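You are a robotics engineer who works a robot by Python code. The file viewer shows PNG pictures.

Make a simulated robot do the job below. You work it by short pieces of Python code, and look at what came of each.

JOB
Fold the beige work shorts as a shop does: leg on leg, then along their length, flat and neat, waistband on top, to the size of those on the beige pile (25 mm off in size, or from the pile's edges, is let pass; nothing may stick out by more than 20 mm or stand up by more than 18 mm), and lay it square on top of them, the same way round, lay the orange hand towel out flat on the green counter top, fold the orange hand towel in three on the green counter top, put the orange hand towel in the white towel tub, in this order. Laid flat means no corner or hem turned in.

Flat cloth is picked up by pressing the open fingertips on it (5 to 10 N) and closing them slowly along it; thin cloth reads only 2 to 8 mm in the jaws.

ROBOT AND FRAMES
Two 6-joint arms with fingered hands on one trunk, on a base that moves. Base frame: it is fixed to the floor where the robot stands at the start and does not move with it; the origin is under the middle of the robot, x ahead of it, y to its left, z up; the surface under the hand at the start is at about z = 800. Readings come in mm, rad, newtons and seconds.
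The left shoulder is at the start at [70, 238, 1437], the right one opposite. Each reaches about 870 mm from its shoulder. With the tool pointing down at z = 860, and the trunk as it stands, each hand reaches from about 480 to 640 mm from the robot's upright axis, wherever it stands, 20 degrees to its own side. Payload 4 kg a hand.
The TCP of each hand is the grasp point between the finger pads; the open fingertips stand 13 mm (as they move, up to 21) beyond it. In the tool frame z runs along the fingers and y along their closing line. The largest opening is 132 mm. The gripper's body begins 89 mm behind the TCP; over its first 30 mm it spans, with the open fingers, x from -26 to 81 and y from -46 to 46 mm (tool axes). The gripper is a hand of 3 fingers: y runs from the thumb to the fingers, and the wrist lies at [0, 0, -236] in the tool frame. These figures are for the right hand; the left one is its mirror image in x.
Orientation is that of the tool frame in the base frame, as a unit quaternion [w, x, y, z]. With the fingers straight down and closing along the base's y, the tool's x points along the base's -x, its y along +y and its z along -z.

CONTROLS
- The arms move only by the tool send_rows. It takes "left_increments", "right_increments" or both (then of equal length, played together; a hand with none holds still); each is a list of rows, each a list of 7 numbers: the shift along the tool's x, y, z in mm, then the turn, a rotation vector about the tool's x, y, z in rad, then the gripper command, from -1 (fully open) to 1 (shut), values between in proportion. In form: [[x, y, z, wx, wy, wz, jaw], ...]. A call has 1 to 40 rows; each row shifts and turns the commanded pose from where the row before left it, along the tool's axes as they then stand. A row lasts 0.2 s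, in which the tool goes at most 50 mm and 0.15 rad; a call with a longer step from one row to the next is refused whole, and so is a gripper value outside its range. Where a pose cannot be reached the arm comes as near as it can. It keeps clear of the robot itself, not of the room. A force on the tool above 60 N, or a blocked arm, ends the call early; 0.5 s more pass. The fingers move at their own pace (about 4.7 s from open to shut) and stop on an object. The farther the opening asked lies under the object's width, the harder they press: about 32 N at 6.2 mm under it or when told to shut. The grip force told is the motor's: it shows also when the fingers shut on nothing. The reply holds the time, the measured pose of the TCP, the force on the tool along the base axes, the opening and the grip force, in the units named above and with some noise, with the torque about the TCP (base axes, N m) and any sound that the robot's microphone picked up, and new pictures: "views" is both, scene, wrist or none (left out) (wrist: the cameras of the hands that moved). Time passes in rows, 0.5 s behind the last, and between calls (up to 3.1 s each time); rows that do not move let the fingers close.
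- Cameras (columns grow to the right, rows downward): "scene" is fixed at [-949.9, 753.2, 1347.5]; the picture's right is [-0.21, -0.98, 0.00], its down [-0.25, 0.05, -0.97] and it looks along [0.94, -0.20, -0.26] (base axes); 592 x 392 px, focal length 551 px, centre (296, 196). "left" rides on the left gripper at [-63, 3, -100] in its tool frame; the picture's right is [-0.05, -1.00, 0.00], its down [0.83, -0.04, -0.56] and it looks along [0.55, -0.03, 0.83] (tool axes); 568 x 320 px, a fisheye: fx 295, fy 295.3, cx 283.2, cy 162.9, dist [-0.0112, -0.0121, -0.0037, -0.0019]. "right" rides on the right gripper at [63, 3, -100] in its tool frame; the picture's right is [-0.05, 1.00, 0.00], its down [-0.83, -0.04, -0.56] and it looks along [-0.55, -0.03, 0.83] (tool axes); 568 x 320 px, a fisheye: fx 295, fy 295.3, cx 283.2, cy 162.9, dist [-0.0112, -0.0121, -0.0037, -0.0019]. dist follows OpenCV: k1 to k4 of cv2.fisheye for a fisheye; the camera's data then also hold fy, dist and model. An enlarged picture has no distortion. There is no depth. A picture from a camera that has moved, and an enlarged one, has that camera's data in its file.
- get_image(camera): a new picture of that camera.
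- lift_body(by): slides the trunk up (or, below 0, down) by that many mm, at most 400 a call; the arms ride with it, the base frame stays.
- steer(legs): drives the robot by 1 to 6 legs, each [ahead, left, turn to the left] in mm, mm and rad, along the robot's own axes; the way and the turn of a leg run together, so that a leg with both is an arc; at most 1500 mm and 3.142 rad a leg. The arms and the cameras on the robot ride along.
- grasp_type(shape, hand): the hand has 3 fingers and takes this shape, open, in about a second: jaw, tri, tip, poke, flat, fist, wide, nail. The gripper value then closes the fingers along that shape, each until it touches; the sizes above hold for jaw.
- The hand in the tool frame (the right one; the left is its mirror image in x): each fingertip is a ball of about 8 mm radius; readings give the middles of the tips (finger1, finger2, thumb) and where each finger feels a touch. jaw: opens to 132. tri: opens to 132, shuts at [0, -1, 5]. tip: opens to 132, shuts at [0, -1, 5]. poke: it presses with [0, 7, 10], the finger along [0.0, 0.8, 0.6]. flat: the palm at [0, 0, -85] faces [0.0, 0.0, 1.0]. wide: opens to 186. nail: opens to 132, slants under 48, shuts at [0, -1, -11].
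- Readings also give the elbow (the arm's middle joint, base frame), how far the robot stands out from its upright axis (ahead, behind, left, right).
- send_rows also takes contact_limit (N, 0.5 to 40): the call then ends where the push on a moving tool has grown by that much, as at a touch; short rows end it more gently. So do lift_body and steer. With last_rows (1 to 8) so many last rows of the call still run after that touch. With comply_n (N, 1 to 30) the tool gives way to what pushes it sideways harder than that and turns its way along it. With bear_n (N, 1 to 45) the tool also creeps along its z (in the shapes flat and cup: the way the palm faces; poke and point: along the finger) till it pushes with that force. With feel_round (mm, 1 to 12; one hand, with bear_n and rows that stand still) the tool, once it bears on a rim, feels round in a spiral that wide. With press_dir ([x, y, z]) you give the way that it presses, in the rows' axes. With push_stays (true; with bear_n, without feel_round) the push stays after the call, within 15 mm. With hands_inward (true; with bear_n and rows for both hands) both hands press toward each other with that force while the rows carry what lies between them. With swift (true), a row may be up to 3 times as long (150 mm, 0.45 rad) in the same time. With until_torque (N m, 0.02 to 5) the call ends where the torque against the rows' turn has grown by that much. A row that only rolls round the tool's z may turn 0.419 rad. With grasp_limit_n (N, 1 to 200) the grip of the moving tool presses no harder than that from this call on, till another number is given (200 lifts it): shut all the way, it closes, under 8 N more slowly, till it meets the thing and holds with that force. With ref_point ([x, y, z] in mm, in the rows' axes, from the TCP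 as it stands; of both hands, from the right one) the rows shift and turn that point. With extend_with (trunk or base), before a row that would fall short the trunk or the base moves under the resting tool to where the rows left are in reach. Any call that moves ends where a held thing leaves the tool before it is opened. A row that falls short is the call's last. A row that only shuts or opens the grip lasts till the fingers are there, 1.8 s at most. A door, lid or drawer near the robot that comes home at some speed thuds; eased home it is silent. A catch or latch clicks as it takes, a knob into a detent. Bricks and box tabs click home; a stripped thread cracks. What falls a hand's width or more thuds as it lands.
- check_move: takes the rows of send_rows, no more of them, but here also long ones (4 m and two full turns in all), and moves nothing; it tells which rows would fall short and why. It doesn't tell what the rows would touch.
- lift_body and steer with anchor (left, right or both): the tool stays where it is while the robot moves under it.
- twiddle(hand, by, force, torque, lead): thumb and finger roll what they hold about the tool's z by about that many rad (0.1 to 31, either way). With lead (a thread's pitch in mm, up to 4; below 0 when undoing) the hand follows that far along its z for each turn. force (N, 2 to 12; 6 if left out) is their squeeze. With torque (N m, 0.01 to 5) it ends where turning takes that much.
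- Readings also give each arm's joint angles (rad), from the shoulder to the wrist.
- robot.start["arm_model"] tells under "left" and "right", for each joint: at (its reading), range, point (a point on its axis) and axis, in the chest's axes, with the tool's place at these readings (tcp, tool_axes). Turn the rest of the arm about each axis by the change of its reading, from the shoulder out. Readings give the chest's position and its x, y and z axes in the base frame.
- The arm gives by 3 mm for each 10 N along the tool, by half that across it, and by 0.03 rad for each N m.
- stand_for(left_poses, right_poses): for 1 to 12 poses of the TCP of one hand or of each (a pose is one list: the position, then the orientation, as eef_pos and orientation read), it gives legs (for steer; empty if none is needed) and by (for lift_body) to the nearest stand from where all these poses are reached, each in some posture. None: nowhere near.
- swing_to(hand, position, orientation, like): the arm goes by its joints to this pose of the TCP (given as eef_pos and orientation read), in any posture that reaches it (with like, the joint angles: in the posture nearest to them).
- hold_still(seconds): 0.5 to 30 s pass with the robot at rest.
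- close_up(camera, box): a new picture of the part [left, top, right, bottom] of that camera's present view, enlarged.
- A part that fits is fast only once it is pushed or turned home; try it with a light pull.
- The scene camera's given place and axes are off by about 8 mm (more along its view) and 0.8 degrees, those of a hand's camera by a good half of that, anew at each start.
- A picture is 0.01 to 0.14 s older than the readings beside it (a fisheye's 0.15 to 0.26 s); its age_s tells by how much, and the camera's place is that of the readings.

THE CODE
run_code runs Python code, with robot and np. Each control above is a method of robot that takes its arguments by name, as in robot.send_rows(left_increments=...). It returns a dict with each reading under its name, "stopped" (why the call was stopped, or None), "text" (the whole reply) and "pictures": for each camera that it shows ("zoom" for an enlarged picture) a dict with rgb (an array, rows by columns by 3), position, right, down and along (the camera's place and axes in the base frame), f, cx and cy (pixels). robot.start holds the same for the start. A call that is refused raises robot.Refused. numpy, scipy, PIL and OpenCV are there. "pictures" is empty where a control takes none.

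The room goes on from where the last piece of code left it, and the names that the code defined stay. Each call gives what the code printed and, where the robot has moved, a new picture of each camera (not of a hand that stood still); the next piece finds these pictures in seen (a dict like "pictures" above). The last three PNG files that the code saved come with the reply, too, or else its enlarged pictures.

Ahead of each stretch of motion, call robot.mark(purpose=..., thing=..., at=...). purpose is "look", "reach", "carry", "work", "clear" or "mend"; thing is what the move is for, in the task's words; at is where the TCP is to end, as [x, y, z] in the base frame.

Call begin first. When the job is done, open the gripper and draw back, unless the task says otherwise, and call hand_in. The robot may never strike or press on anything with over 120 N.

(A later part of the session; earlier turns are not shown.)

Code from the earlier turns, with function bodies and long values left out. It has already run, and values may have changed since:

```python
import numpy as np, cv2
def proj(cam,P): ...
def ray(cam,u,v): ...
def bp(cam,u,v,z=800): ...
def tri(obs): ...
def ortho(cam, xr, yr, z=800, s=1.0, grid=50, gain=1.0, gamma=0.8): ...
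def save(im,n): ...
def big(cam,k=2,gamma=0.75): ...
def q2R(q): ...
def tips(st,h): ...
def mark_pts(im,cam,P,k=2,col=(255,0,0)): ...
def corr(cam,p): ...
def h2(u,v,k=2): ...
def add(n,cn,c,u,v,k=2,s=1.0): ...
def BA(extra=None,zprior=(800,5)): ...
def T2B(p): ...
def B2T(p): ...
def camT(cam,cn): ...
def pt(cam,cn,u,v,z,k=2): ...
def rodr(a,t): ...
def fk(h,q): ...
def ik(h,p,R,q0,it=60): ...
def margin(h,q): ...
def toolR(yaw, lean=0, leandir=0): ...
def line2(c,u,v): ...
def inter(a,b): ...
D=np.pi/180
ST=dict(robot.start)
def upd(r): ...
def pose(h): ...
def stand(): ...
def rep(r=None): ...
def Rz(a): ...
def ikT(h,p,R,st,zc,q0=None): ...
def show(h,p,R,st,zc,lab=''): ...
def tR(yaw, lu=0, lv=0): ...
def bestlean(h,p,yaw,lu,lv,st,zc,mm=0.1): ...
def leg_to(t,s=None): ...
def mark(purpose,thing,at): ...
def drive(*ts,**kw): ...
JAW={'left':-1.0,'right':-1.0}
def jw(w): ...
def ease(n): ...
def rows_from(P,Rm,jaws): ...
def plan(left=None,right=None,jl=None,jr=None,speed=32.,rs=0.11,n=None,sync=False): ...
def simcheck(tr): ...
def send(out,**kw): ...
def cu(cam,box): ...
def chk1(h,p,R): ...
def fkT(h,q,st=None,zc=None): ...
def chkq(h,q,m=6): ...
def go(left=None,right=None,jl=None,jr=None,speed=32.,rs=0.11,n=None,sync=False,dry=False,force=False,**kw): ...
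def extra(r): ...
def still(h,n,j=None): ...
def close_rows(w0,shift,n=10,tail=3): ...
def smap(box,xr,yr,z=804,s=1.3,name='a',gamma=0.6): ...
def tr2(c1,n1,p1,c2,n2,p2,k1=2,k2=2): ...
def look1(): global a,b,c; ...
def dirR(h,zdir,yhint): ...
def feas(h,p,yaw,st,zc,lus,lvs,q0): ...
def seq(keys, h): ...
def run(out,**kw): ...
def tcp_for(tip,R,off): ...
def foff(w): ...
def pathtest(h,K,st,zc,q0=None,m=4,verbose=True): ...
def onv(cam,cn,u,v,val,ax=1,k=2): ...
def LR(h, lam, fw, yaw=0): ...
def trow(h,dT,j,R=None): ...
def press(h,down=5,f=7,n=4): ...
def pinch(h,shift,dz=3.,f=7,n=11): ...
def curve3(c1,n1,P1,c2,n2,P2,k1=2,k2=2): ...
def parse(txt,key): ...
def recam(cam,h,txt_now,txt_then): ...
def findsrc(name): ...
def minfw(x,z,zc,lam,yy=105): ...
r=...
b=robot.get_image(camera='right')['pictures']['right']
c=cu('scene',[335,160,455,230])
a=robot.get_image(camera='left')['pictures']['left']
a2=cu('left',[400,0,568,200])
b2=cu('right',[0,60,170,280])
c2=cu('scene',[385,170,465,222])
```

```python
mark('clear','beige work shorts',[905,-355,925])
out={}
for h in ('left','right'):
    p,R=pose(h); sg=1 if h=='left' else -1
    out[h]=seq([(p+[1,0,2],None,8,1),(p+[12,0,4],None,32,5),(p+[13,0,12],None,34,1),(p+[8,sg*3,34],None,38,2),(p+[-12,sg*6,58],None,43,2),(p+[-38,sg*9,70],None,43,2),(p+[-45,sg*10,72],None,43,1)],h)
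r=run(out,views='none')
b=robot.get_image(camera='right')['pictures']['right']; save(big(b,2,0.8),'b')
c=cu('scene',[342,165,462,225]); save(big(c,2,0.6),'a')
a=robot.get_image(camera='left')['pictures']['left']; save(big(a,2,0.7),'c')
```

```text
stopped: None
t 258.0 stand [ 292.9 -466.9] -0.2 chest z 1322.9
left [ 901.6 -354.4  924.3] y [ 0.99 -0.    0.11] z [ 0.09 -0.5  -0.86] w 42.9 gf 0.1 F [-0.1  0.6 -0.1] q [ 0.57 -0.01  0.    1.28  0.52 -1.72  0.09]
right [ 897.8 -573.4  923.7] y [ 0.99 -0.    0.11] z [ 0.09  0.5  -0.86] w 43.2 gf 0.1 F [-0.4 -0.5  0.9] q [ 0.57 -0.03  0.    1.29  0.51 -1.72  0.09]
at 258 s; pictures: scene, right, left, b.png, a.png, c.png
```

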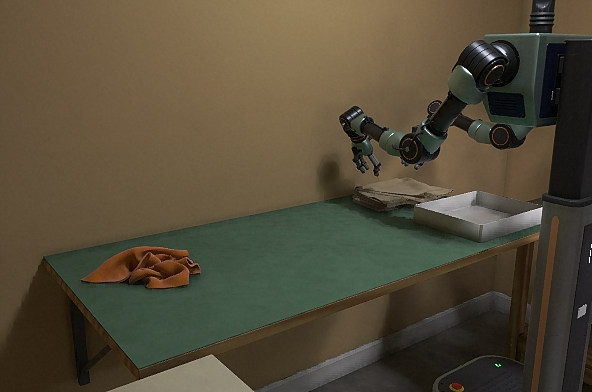

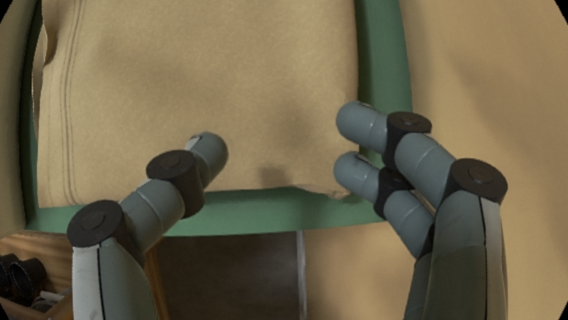

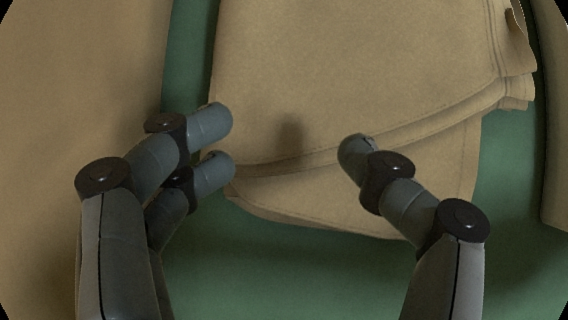

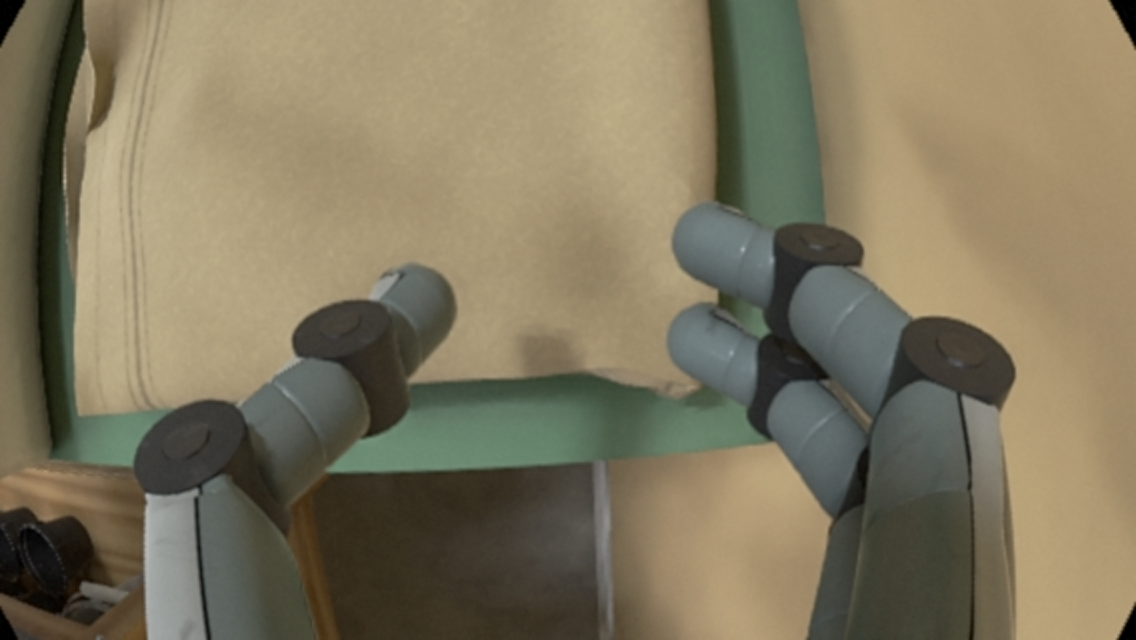

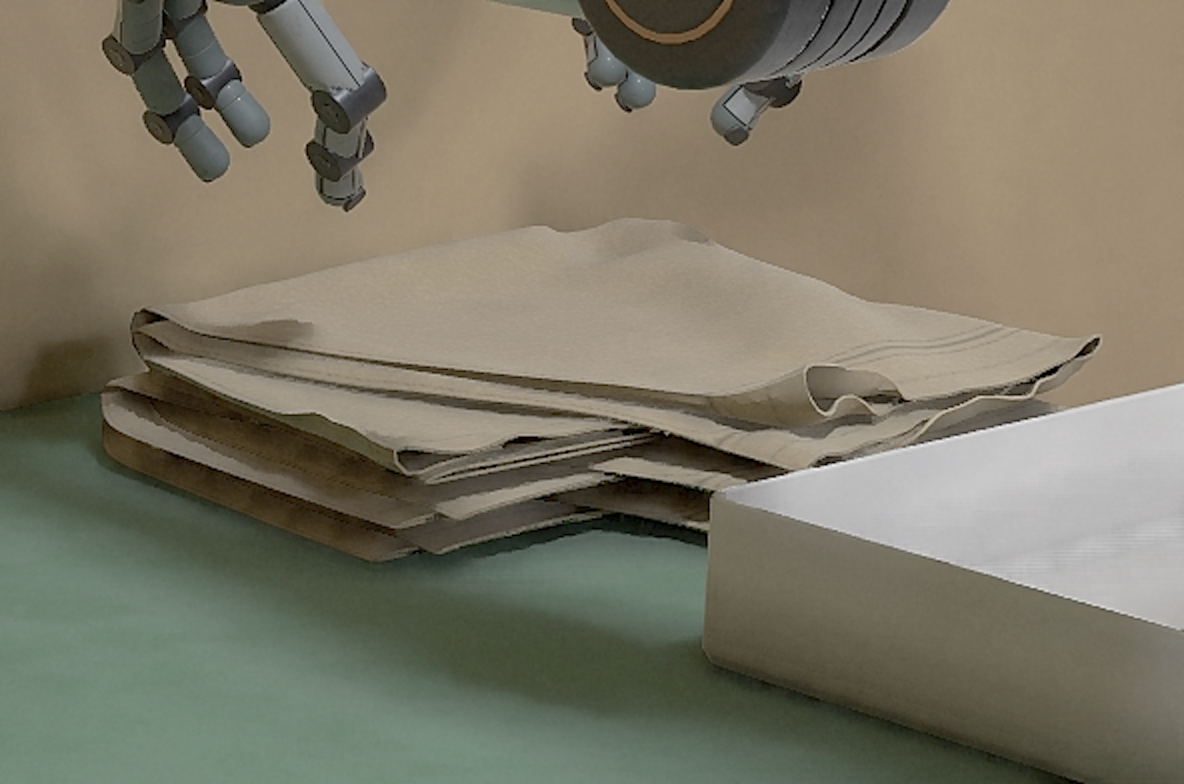

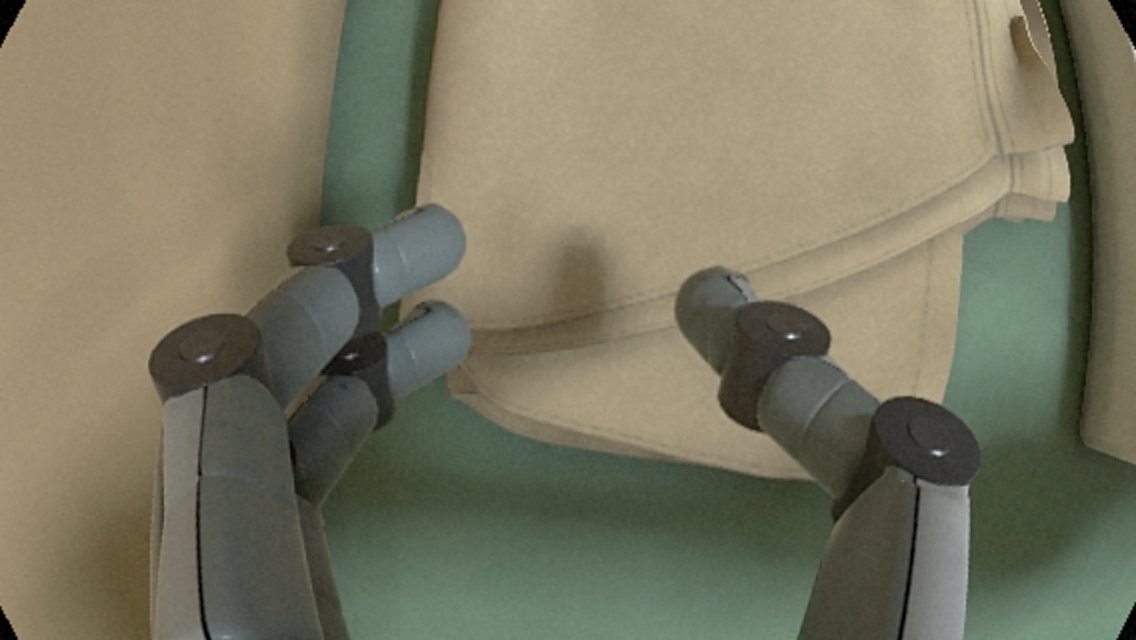

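```python
a2=cu('left',[180,0,568,250]); save(big(a2,2,0.7),'b')
b2=cu('right',[0,0,388,230]); save(big(b2,2,0.8),'c')
o1=ortho(camT(a2,'left'),(640,1010),(-640,-260),z=850,s=1.6,gamma=0.7)
o2=ortho(camT(b2,'right'),(640,1010),(-640,-260),z=850,s=1.6,gamma=0.8)
save(np.hstack([o1,o2]),'a')
```

```text
at 258 s; pictures: b.png, c.png, a.png
```

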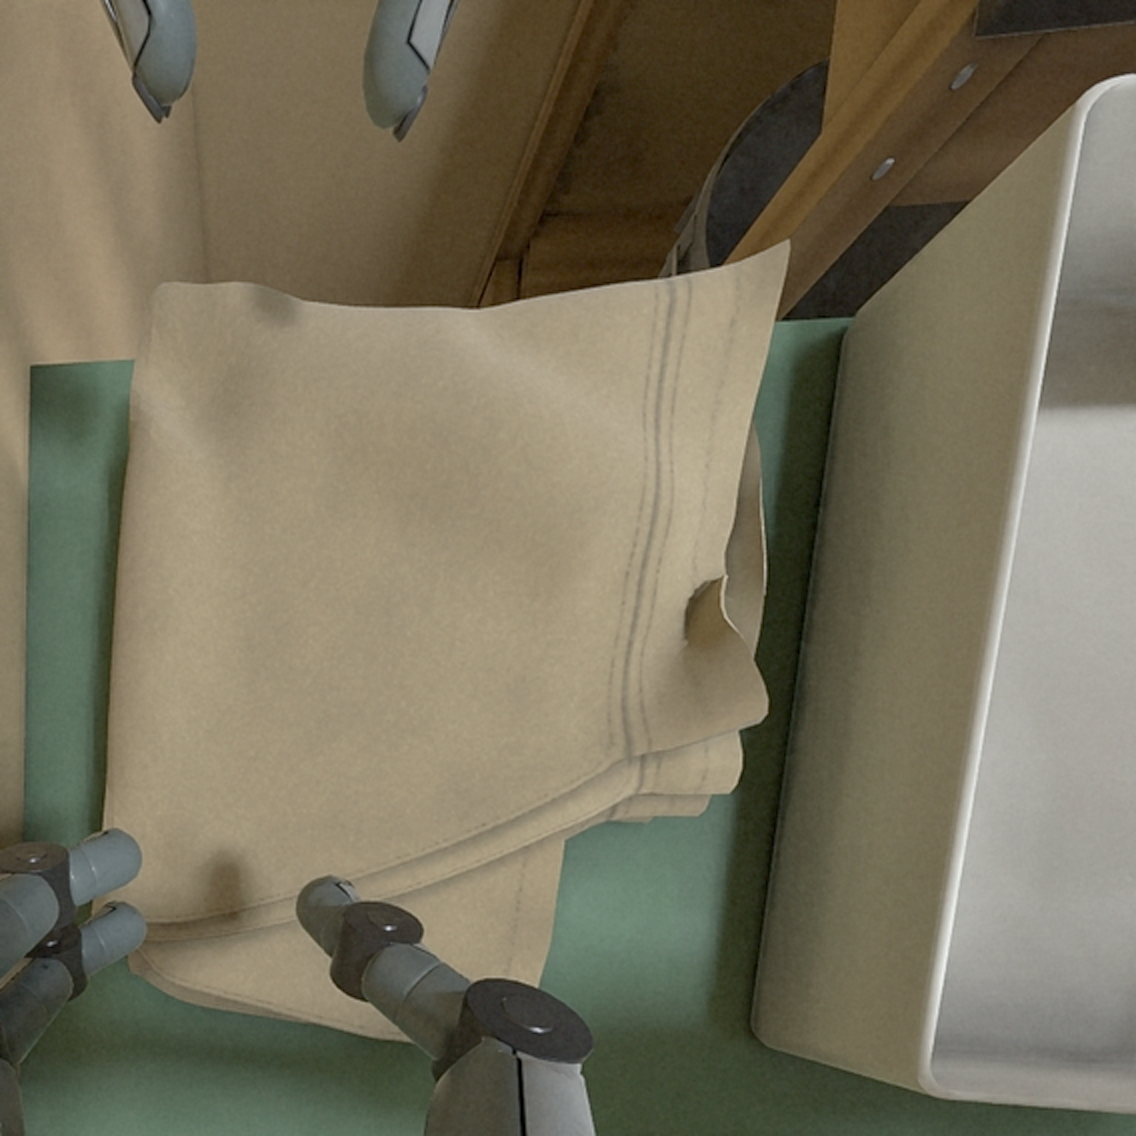

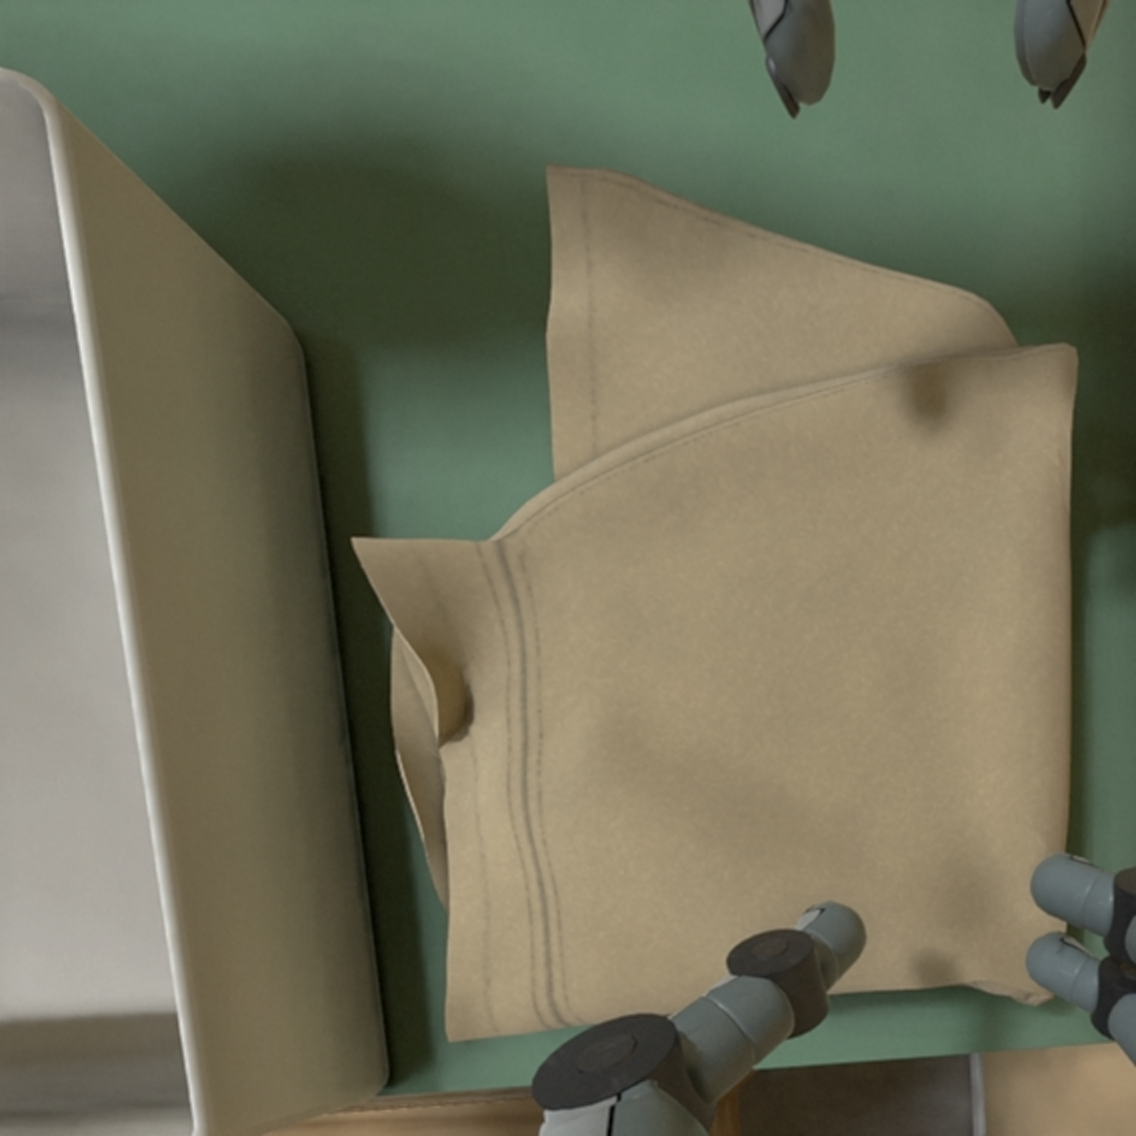

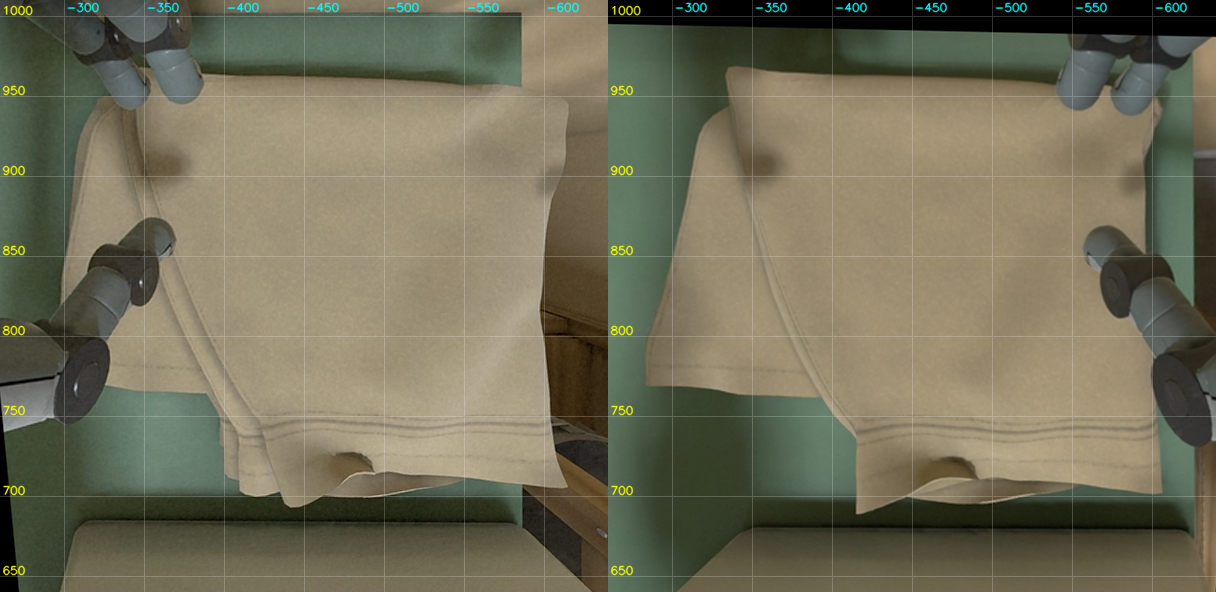

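```python
print('waist right',tr2(a2,'left',(790,240),b2,'right',(449,1041)), tr2(c,'scene',(1101,337),b2,'right',(449,1041)))
print('L left',tr2(a2,'left',(764,720),b2,'right',(351,538)),tr2(c,'scene',(806,367),b2,'right',(351,538)))
print('kink',tr2(a2,'left',(726,576),b2,'right',(439,741)), tr2(c,'scene',(880,374),a2,'left',(722,600)))
print('R left',tr2(a2,'left',(730,794),c,'scene',(790,470)))
print('pile waist corner',pt(a2,'left',703,814,828),pt(a2,'left',703,814,832))
print('hem left',tr2(c,'scene',(396,452),b2,'right',(547,166)))
print('hem hump',tr2(c,'scene',(318,413),b2,'right',(615,172)))
print('fold left',tr2(c,'scene',(140,311),b2,'right',(1070,345)))
print('fold bump',tr2(c,'scene',(542,226),a2,'left',(135,400)),tr2(c,'scene',(542,226),b2,'right',(1040,845)))
print('far right',tr2(c,'scene',(625,219),a2,'left',(162,284)),tr2(c,'scene',(672,221),a2,'left',(250,283)),tr2(a2,'left',(250,283),b2,'right',(975,982)))
print('seam L',tr2(a2,'left',(630,757),b2,'right',(500,541)),'seam R',tr2(a2,'left',(675,278),b2,'right',(555,1028)))
print('shadow L',tr2(a2,'left',(228,880),b2,'right',(925,400)),'shadow R',tr2(a2,'left',(282,312),b2,'right',(935,965)))
print('mid shade',tr2(a2,'left',(235,375),b2,'right',(965,895)))
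print('right edge dip',tr2(c,'scene',(868,301),a2,'left',(478,309)))
```

```text
waist right (array([ 712.1, -604.1,  858.4]), 1.0) (array([ 706.7, -605.1,  854.4]), 0.1)
L left (array([ 711.4, -431.3,  869.1]), 1.6) (array([ 706.3, -430.9,  868.3]), 2.2)
kink (array([ 716.8, -491.1,  854.5]), 1.0) (array([ 715.6, -484.7,  854.2]), 2.6)
R left (array([ 691.2, -411.9,  837. ]), 0.8)
pile waist corner [ 691.7 -405.6  828. ] [ 695.4 -404.8  832. ]
hem left (array([ 767.2, -284.1,  848.3]), 2.9)
hem hump (array([ 796.9, -283.2,  853.1]), 4.1)
fold left (array([ 961.9, -342.4,  854.2]), 2.6)
fold bump (array([ 952.1, -559.7,  859.1]), 0.2) (array([ 938.9, -540.8,  865.3]), 3.4)
far right (array([ 942.9, -600.9,  859. ]), 1.1) (array([ 907.1, -589. ,  866.4]), 1.2) (array([ 909.9, -591.8,  866.3]), 3.2)
seam L (array([ 746.8, -421. ,  856.9]), 0.7) seam R (array([ 744. , -603. ,  850.9]), 0.7)
shadow L (array([ 904.7, -365.4,  857. ]), 0.1) shadow R (array([ 895.8, -584.6,  862.9]), 1.8)
mid shade (array([ 910.6, -557.4,  867.6]), 0.1)
right edge dip (array([ 815.1, -600.1,  847.9]), 0.5)
at 258 s; pictures: none, as the robot has not moved
```

```python
def f2off(h,w): return [12 if h=='left' else -12,w/2+8,4.7]
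def levelfw(lam,w): return np.degrees(np.arctan(12*np.sin(lam*D)/(w+17)))
def pat(spots,w=20,lam=30,f=15,ztip=851,up=22,hold=6,fw=None,lift=True):
    # spots: {hand:(u,v)} of the outer fingertip
    W={};Rr={}
    for h,s in spots.items():
        l_=lam[h] if isinstance(lam,dict) else lam; z_=ztip[h] if isinstance(ztip,dict) else ztip
        R=LR(h,l_,levelfw(l_,w) if fw is None else fw); p=tcp_for([s[0],s[1],z_],R,f2off(h,w)); p0,R0=pose(h)
        W[h]=([((p0[0],p0[1],p[2]+up),None)] if p0[2]<p[2]+up-6 else [])+[(p+[0,0,up+4],R),(p,R)]
    r=go(left=W.get('left'),right=W.get('right'),jl=jw(w),jr=jw(w),speed=20,views='none')
    r=send({h:[[0,0,1.0,0,0,0,JAW[h]]]+still(h,hold) for h in spots},bear_n=f,views='none')
    for h in spots: print(h,[B2T(np.array(t)).round(1) for t in tips(ST,h)],ST[h+'_wrist_force'])
    return r
mark('work','beige work shorts',[927,-358,858])
r=pat({'left':(946,-356),'right':(941,-582)})
c=cu('scene',[342,165,462,225]); save(big(c,2,0.6),'a')
b=robot.get_image(camera='right')['pictures']['right']; save(big(b,2,0.8),'b')
```

```text
left rows 5 worst err 0.0 min marg 0.12 max dq 0.09 end q [ 0.65 -0.02  0.    0.93  0.51 -1.43 -0.06]
right rows 5 worst err 0.0 min marg 0.11 max dq 0.09 end q [ 0.63 -0.03  0.    0.96  0.5  -1.44 -0.06]
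stopped: None
t 259.5 stand [ 292.9 -466.9] -0.2 chest z 1322.9
left [ 925.9 -364.4  858. ] y [ 0.99 -0.    0.16] z [ 0.13 -0.5  -0.86] w 14.8 gf 6.7 F [-0.2  0.2  0.5] q [ 0.61 -0.03  0.    1.    0.5  -1.46 -0.04]
right [ 920.2 -574.6  858.5] y [0.99 0.   0.16] z [ 0.14  0.5  -0.86] w 13.6 gf 4.4 F [ 0.3 -0.   1.5] q [ 0.6  -0.02  0.    1.03  0.5  -1.48 -0.05]
left [array([ 938.2, -381.3,  856.9]), array([ 938.6, -360.3,  845.4]), array([ 918.6, -370. ,  849.1])] [-4.2, 4.6, 13.4]
right [array([ 935.1, -557.4,  857.9]), array([ 933.8, -579.6,  846.8]), array([ 912.3, -568.8,  849.7])] [1.1, -4.9, 13.8]
at 261 s; pictures: scene, right, left, a.png, b.png
```

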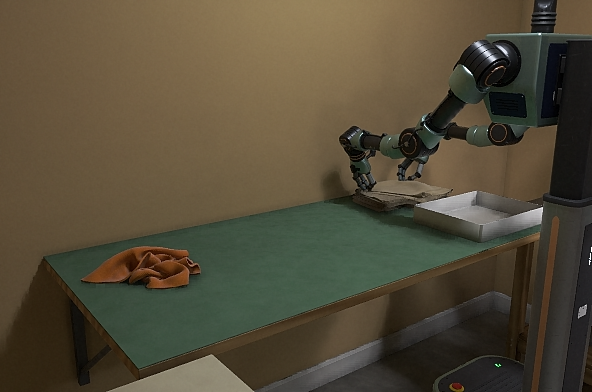

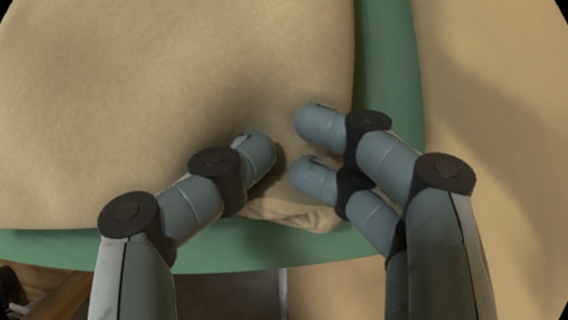

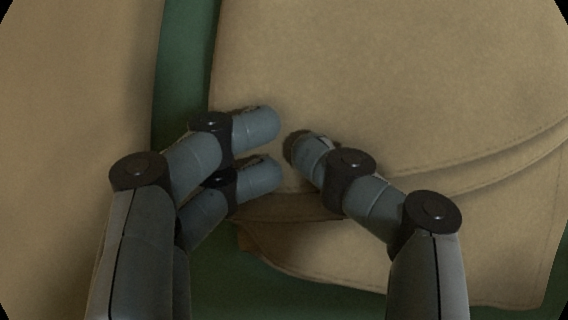

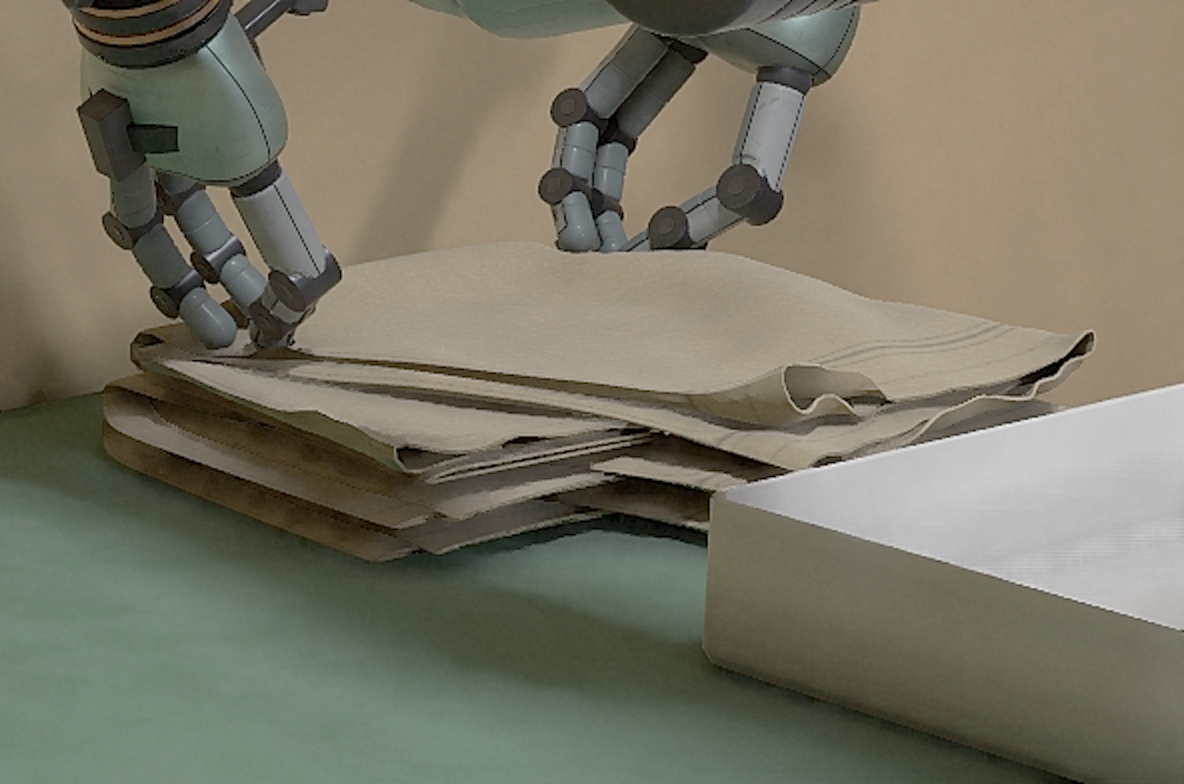

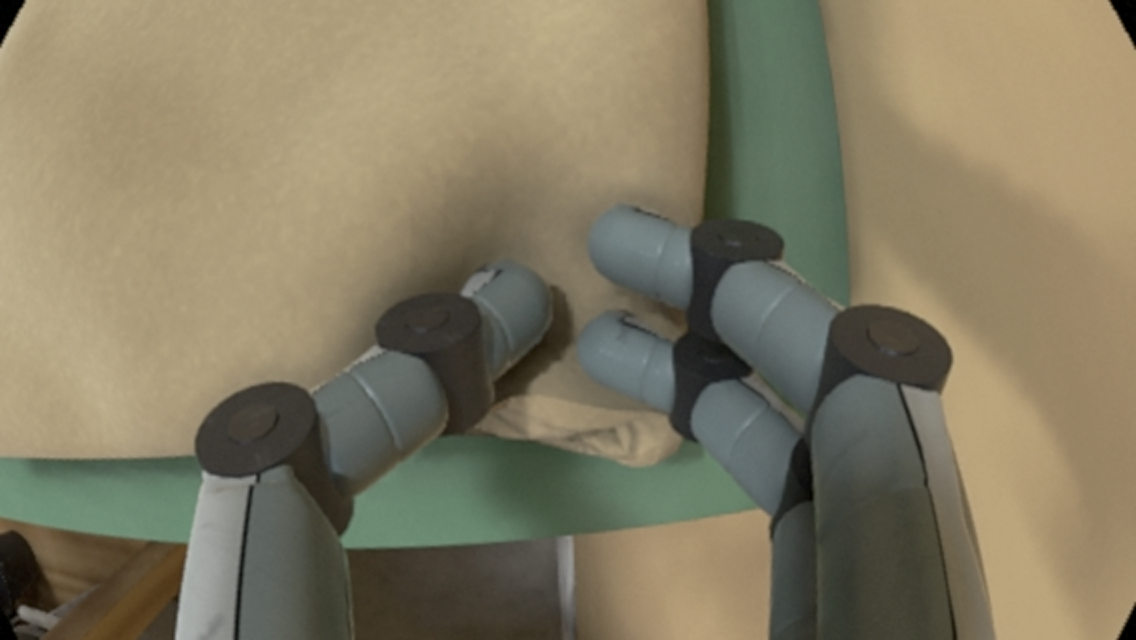

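```python
rep(r)
mark('work','beige work shorts',[927,-425,858])
out={}
for h in ('left','right'):
    p,R=pose(h); out[h]=seq([(p+[0,0,6],None,12,1),(p+[0,0,16],None,18,1),(p+[0,0,26],None,22,1),(p+[0,0,28],None,22,1)],h)
r=run(out,grasp_limit_n=200,views='none')
c=cu('scene',[342,165,462,225]); save(big(c,2,0.6),'a')
```

```text
stopped: None
t 261.2 stand [ 292.8 -466.9] -0.2 chest z 1323.1
left [ 928.5 -368.9  852.7] y [ 0.99 -0.    0.16] z [ 0.14 -0.5  -0.86] w 10.7 gf 0.5 F [-1.9  5.9 13.4] q [ 0.64 -0.04  0.    0.94  0.49 -1.42 -0.06]
right [ 922.6 -570.3  853.8] y [0.99 0.   0.17] z [ 0.15  0.49 -0.86] w 10.7 gf 0.9 F [-1.1 -4.9 13.8] q [ 0.61 -0.03  0.    0.98  0.49 -1.44 -0.06]
stopped: None
t 262.6 stand [ 292.9 -466.9] -0.2 chest z 1322.9
left [ 928.7 -371.1  872.8] y [ 0.99 -0.    0.16] z [ 0.13 -0.5  -0.86] w 22.6 gf 0.0 F [-0.1  0.5 -0.1] q [ 0.62 -0.04  0.    1.03  0.48 -1.49 -0.02]
right [ 923.2 -567.5  874.6] y [0.99 0.   0.16] z [ 0.14  0.5  -0.86] w 22.6 gf 0.1 F [-0.4 -0.6  0.7] q [ 0.61 -0.04  0.    1.07  0.49 -1.51 -0.02]
at 263 s; pictures: scene, right, left, a.png
```

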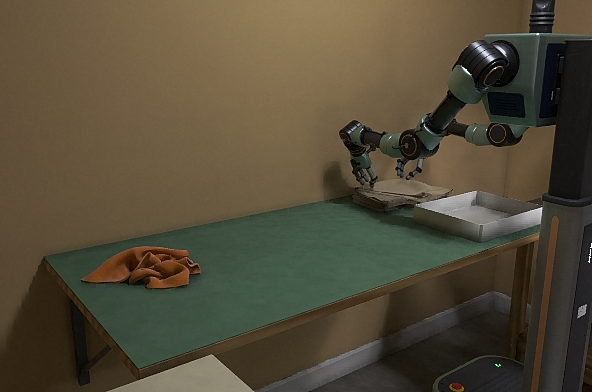

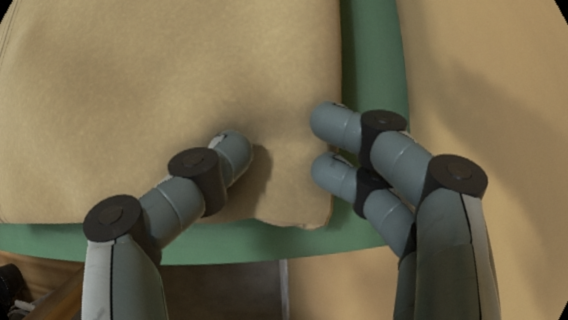

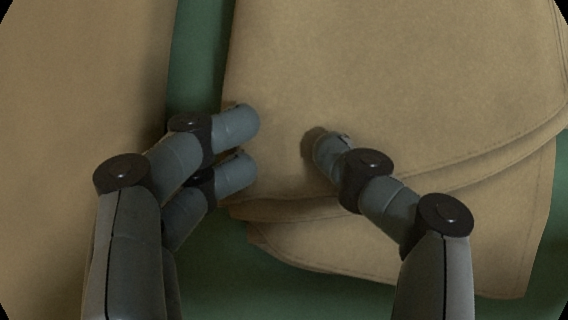

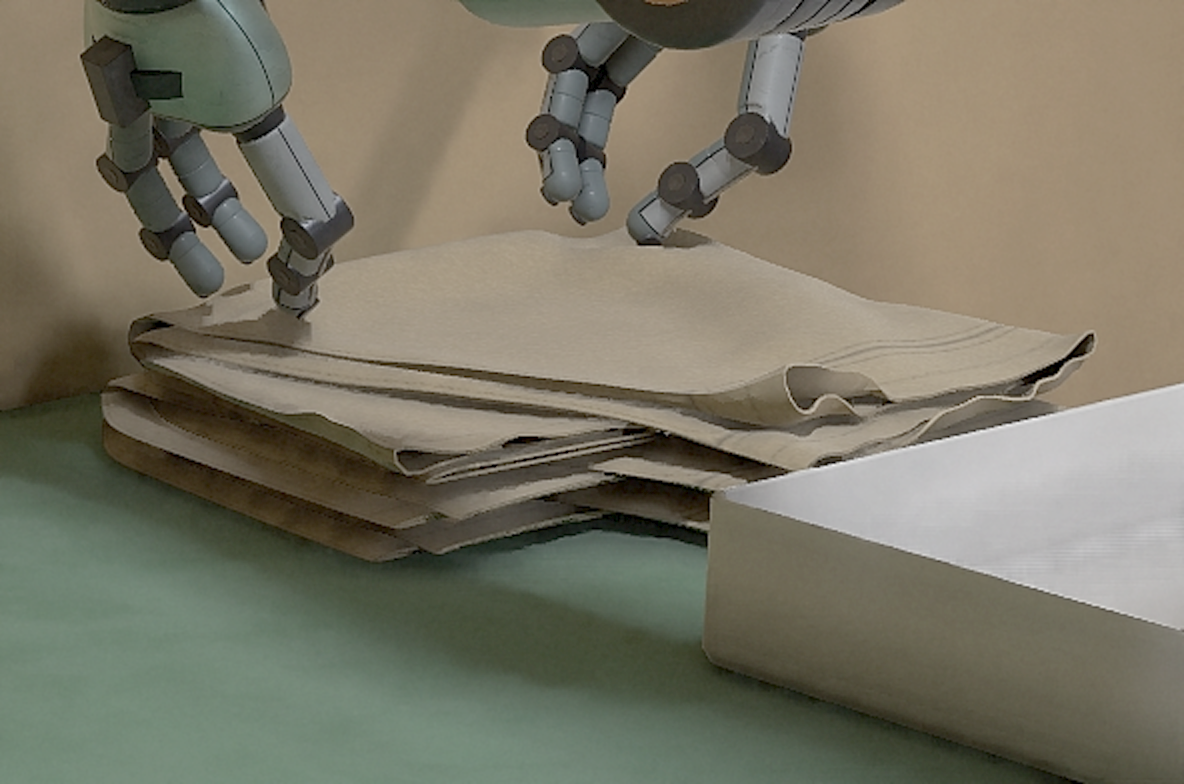

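```python
from scipy.ndimage import gaussian_filter, uniform_filter
def hmap(cams,xr,yr,zs,s=1.0,win=7,sg=(0.8,3.5)):
    xs=np.arange(xr[1],xr[0],-1/s); ys=np.arange(yr[1],yr[0],-1/s); X,Y=np.meshgrid(xs,ys,indexing='ij')
    G=[np.log(np.asarray(c_['rgb'],np.float32).mean(2)+10) for c_ in cams]; sc=[]
    for z in zs:
        P=np.stack([X,Y,np.full_like(X,z)],-1); I=[]
        for c_,g in zip(cams,G):
            uv=proj(c_,P).astype(np.float32); im=cv2.remap(g,uv[...,0],uv[...,1],cv2.INTER_LINEAR)
            im=gaussian_filter(im,sg[0]*s)-gaussian_filter(im,sg[1]*s); im/=np.sqrt(gaussian_filter(im**2,3*s)+1e-7); I.append(im)
        sc.append(gaussian_filter(I[0]*I[1],win*s))
    sc=np.array(sc); return np.array(zs)[sc.argmax(0)],sc.max(0),xs,ys
def hshow(H,Q,xs,ys,z0,z1,thr=0.2,k=3,step=25):
    im=cv2.applyColorMap(np.clip((H-z0)/(z1-z0)*255,0,255).astype(np.uint8),cv2.COLORMAP_JET)[...,::-1].copy(); im[Q<thr]=40
    im=cv2.resize(im,None,fx=k,fy=k,interpolation=cv2.INTER_NEAREST)
    for i,x in enumerate(xs):
        if round(x)%step: continue
        cv2.putText(im,'%d'%x,(2,i*k+4),0,0.4,(255,255,255),1,cv2.LINE_AA)
        for j,y in enumerate(ys):
            if round(y)%step: continue
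            if Q[i,j]>=thr: cv2.putText(im,'%d'%(H[i,j]-800),(j*k-8,i*k+4),0,0.45,(0,0,0),1,cv2.LINE_AA)
    for j,y in enumerate(ys):
        if round(y)%step==0: cv2.putText(im,'%d'%y,(j*k-14,12),0,0.4,(255,255,255),1,cv2.LINE_AA)
    return im
H,Q,xs,ys=hmap([camT(a2,'left'),camT(b2,'right')],(670,985),(-625,-265),np.arange(825,880,0.7))
save(hshow(H,Q,xs,ys,835,872,0.15),'a'); print(np.percentile(Q,[10,50,90]))
```

```text
[0.146 0.32  0.592]
at 263 s; pictures: a.png
```

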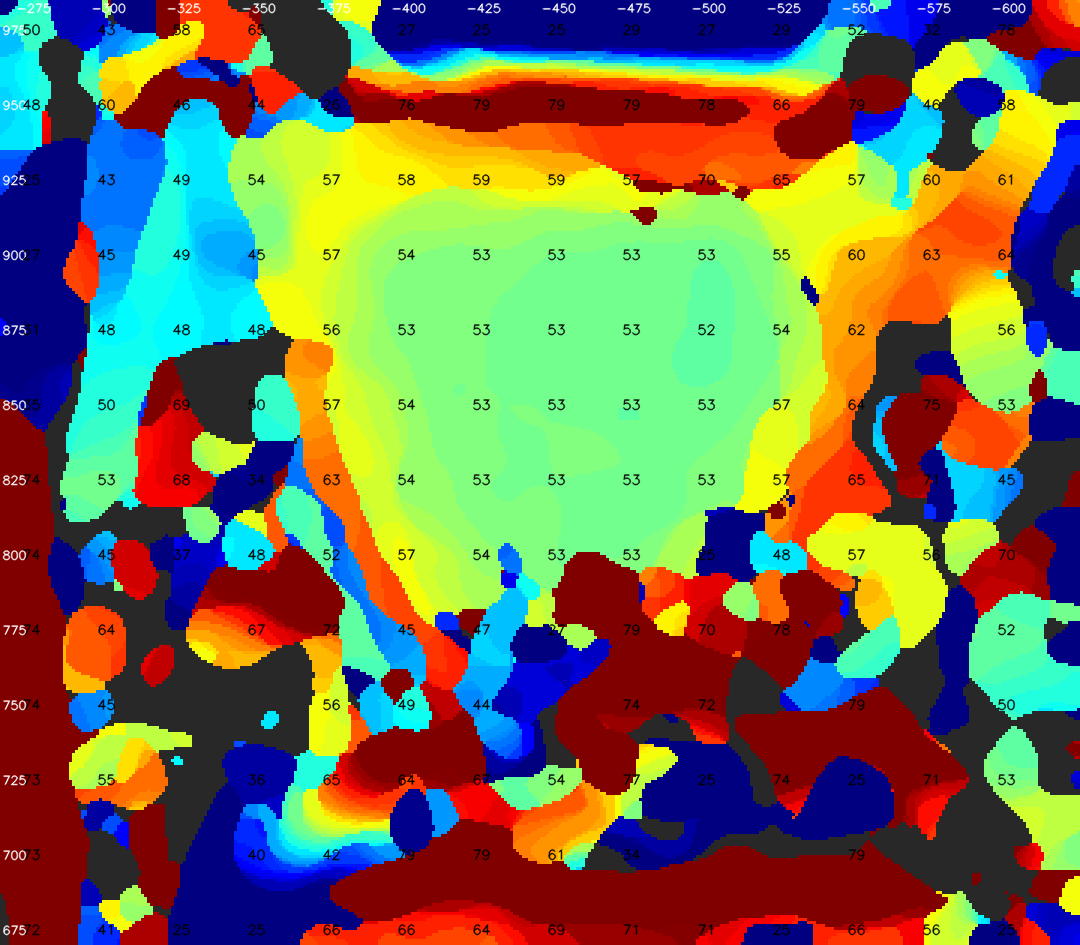

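```python
for lam in (42,48,54):
  for fw in (0,6):
    R=LR('left',lam,fw); show('left',tcp_for([724,-485,848],R,f2off('left',22)),R,stand(),1323,(lam,fw))
for lam in (30,34):
  for fw in (0,6):
    R=LR('right',lam,fw); show('right',tcp_for([722,-588,848],R,f2off('right',22)),R,stand(),1323,(lam,fw))
R=LR('right',38,10); show('right',tcp_for([944,-518,850],R,f2off('right',22)),R,stand(),1323)
R=LR('left',36,10); show('left',tcp_for([948,-425,850],R,f2off('left',22)),R,stand(),1323)
```

```text
(42, 0) left [ 705. -491.  860.] err 111.3 marg 0.00 [-0.01 -0.15  0.    1.74  0.4  -1.73  0.07]
(42, 6) left [ 704. -491.  857.] err 120.4 marg 0.00 [-0.07 -0.15  0.    1.8   0.38 -1.66 -0.02]
(48, 0) left [ 705. -490.  860.] err 67.6 marg 0.00 [-0.01 -0.15  0.    1.7   0.58 -1.67  0.07]
(48, 6) left [ 704. -490.  858.] err 74.2 marg 0.00 [-0.06 -0.15  0.    1.75  0.57 -1.6  -0.03]
(54, 0) left [ 705. -488.  860.] err 29.6 marg 0.00 [-0.01 -0.15  0.    1.64  0.75 -1.62  0.05]
(54, 6) left [ 704. -488.  858.] err 34.2 marg 0.00 [-0.06 -0.15  0.    1.69  0.74 -1.56 -0.05]
(30, 0) right [ 703. -580.  858.] err 0.0 marg 0.11 [ 0.01 -0.04  0.    1.84  0.5  -1.82  0.13]
(30, 6) right [ 702. -580.  856.] err 0.0 marg 0.11 [-0.06 -0.04  0.    1.91  0.49 -1.73  0.07]
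(34, 0) right [ 703. -581.  859.] err 0.0 marg 0.17 [ 0.    0.02  0.    1.82  0.63 -1.78  0.15]
(34, 6) right [ 702. -581.  857.] err 0.0 marg 0.17 [-0.06  0.02  0.    1.89  0.62 -1.69  0.09]
 right [ 923. -511.  858.] err 0.0 marg 0.06 [ 0.66 -0.09  0.    0.84  0.6  -1.35 -0.1 ]
 left [ 927. -432.  857.] err 0.0 marg 0.04 [ 0.67 -0.11  0.    0.84  0.55 -1.34 -0.07]
at 263 s; pictures: none, as the robot has not moved
```

```python
mark('work','beige work shorts',[925,-515,857])
r=pat({'left':(950,-420),'right':(947,-524)},w=22.6,lam={'left':36,'right':38},ztip=850,up=20,hold=6)
out={}
for h in ('left','right'):
    p,R=pose(h); sg=1 if h=='left' else -1
    out[h]=[(p+[0,sg*6,24],None),((880,-467+sg*108,930),LR(h,30,6))]
r=go(left=out['left'],right=out['right'],speed=22,views='none')
c=cu('scene',[342,165,462,225]); save(big(c,2,0.6),'a')
a2=cu('left',[160,0,540,250]); b2=cu('right',[30,0,410,230]); save(big(b2,2,0.8),'c')
H,Q,xs,ys=hmap([camT(a2,'left'),camT(b2,'right')],(670,985),(-625,-265),np.arange(830,876,0.7),win=6)
save(hshow(H,Q,xs,ys,835,872,0.2),'b')
```

```text
left rows 6 worst err 0.0 min marg 0.05 max dq 0.05 end q [ 0.67 -0.1   0.    0.83  0.56 -1.34 -0.08]
right rows 6 worst err 0.0 min marg 0.06 max dq 0.05 end q [ 0.66 -0.08  0.    0.84  0.61 -1.34 -0.11]
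stopped: None
t 264.3 stand [ 292.9 -466.9] -0.2 chest z 1323.0
left [ 928.6 -427.8  858.5] y [0.98 0.   0.18] z [ 0.15 -0.59 -0.8 ] w 22.3 gf 0.1 F [ 0.3 -0.7  2.2] q [ 0.63 -0.11  0.    0.92  0.54 -1.36 -0.06]
right [ 925.2 -517.5  859. ] y [ 0.98 -0.    0.18] z [ 0.15  0.61 -0.78] w 22.0 gf 0.1 F [-0.1  0.6  2.9] q [ 0.62 -0.08  0.    0.93  0.6  -1.38 -0.09]
left [array([ 949.3, -443.7,  861.7]), array([ 951.9, -424.7,  847.4]), array([ 912.2, -434. ,  848.6])] [-4.4, 3.8, 14.6]
right [array([ 944.7, -500.1,  861.5]), array([ 947.6, -518.7,  846.8]), array([ 907.7, -510.2,  849.1])] [-0.7, -5.6, 14.1]
left rows 9 worst err 0.0 min marg 0.04 max dq 0.10 end q [ 0.53 -0.02  0.    1.35  0.52 -1.75  0.11]
right rows 9 worst err 0.0 min marg 0.06 max dq 0.10 end q [ 0.54 -0.04  0.    1.34  0.5  -1.75  0.11]
stopped: None
t 269.2 stand [ 292.9 -466.9] -0.2 chest z 1322.9
left [ 880.6 -361.5  921.5] y [ 1.  -0.   0.1] z [ 0.09 -0.5  -0.86] w 21.8 gf 0.1 F [-0.1  0.2  0. ] q [ 0.51 -0.03  0.    1.38  0.5  -1.75  0.12]
right [ 880.5 -572.3  922.8] y [ 0.99 -0.    0.1 ] z [ 0.09  0.5  -0.86] w 20.9 gf 0.1 F [-0.3 -0.3  0.8] q [ 0.51 -0.04  0.    1.37  0.5  -1.75  0.11]
at 269 s; pictures: scene, right, left, a.png, c.png, b.png
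```

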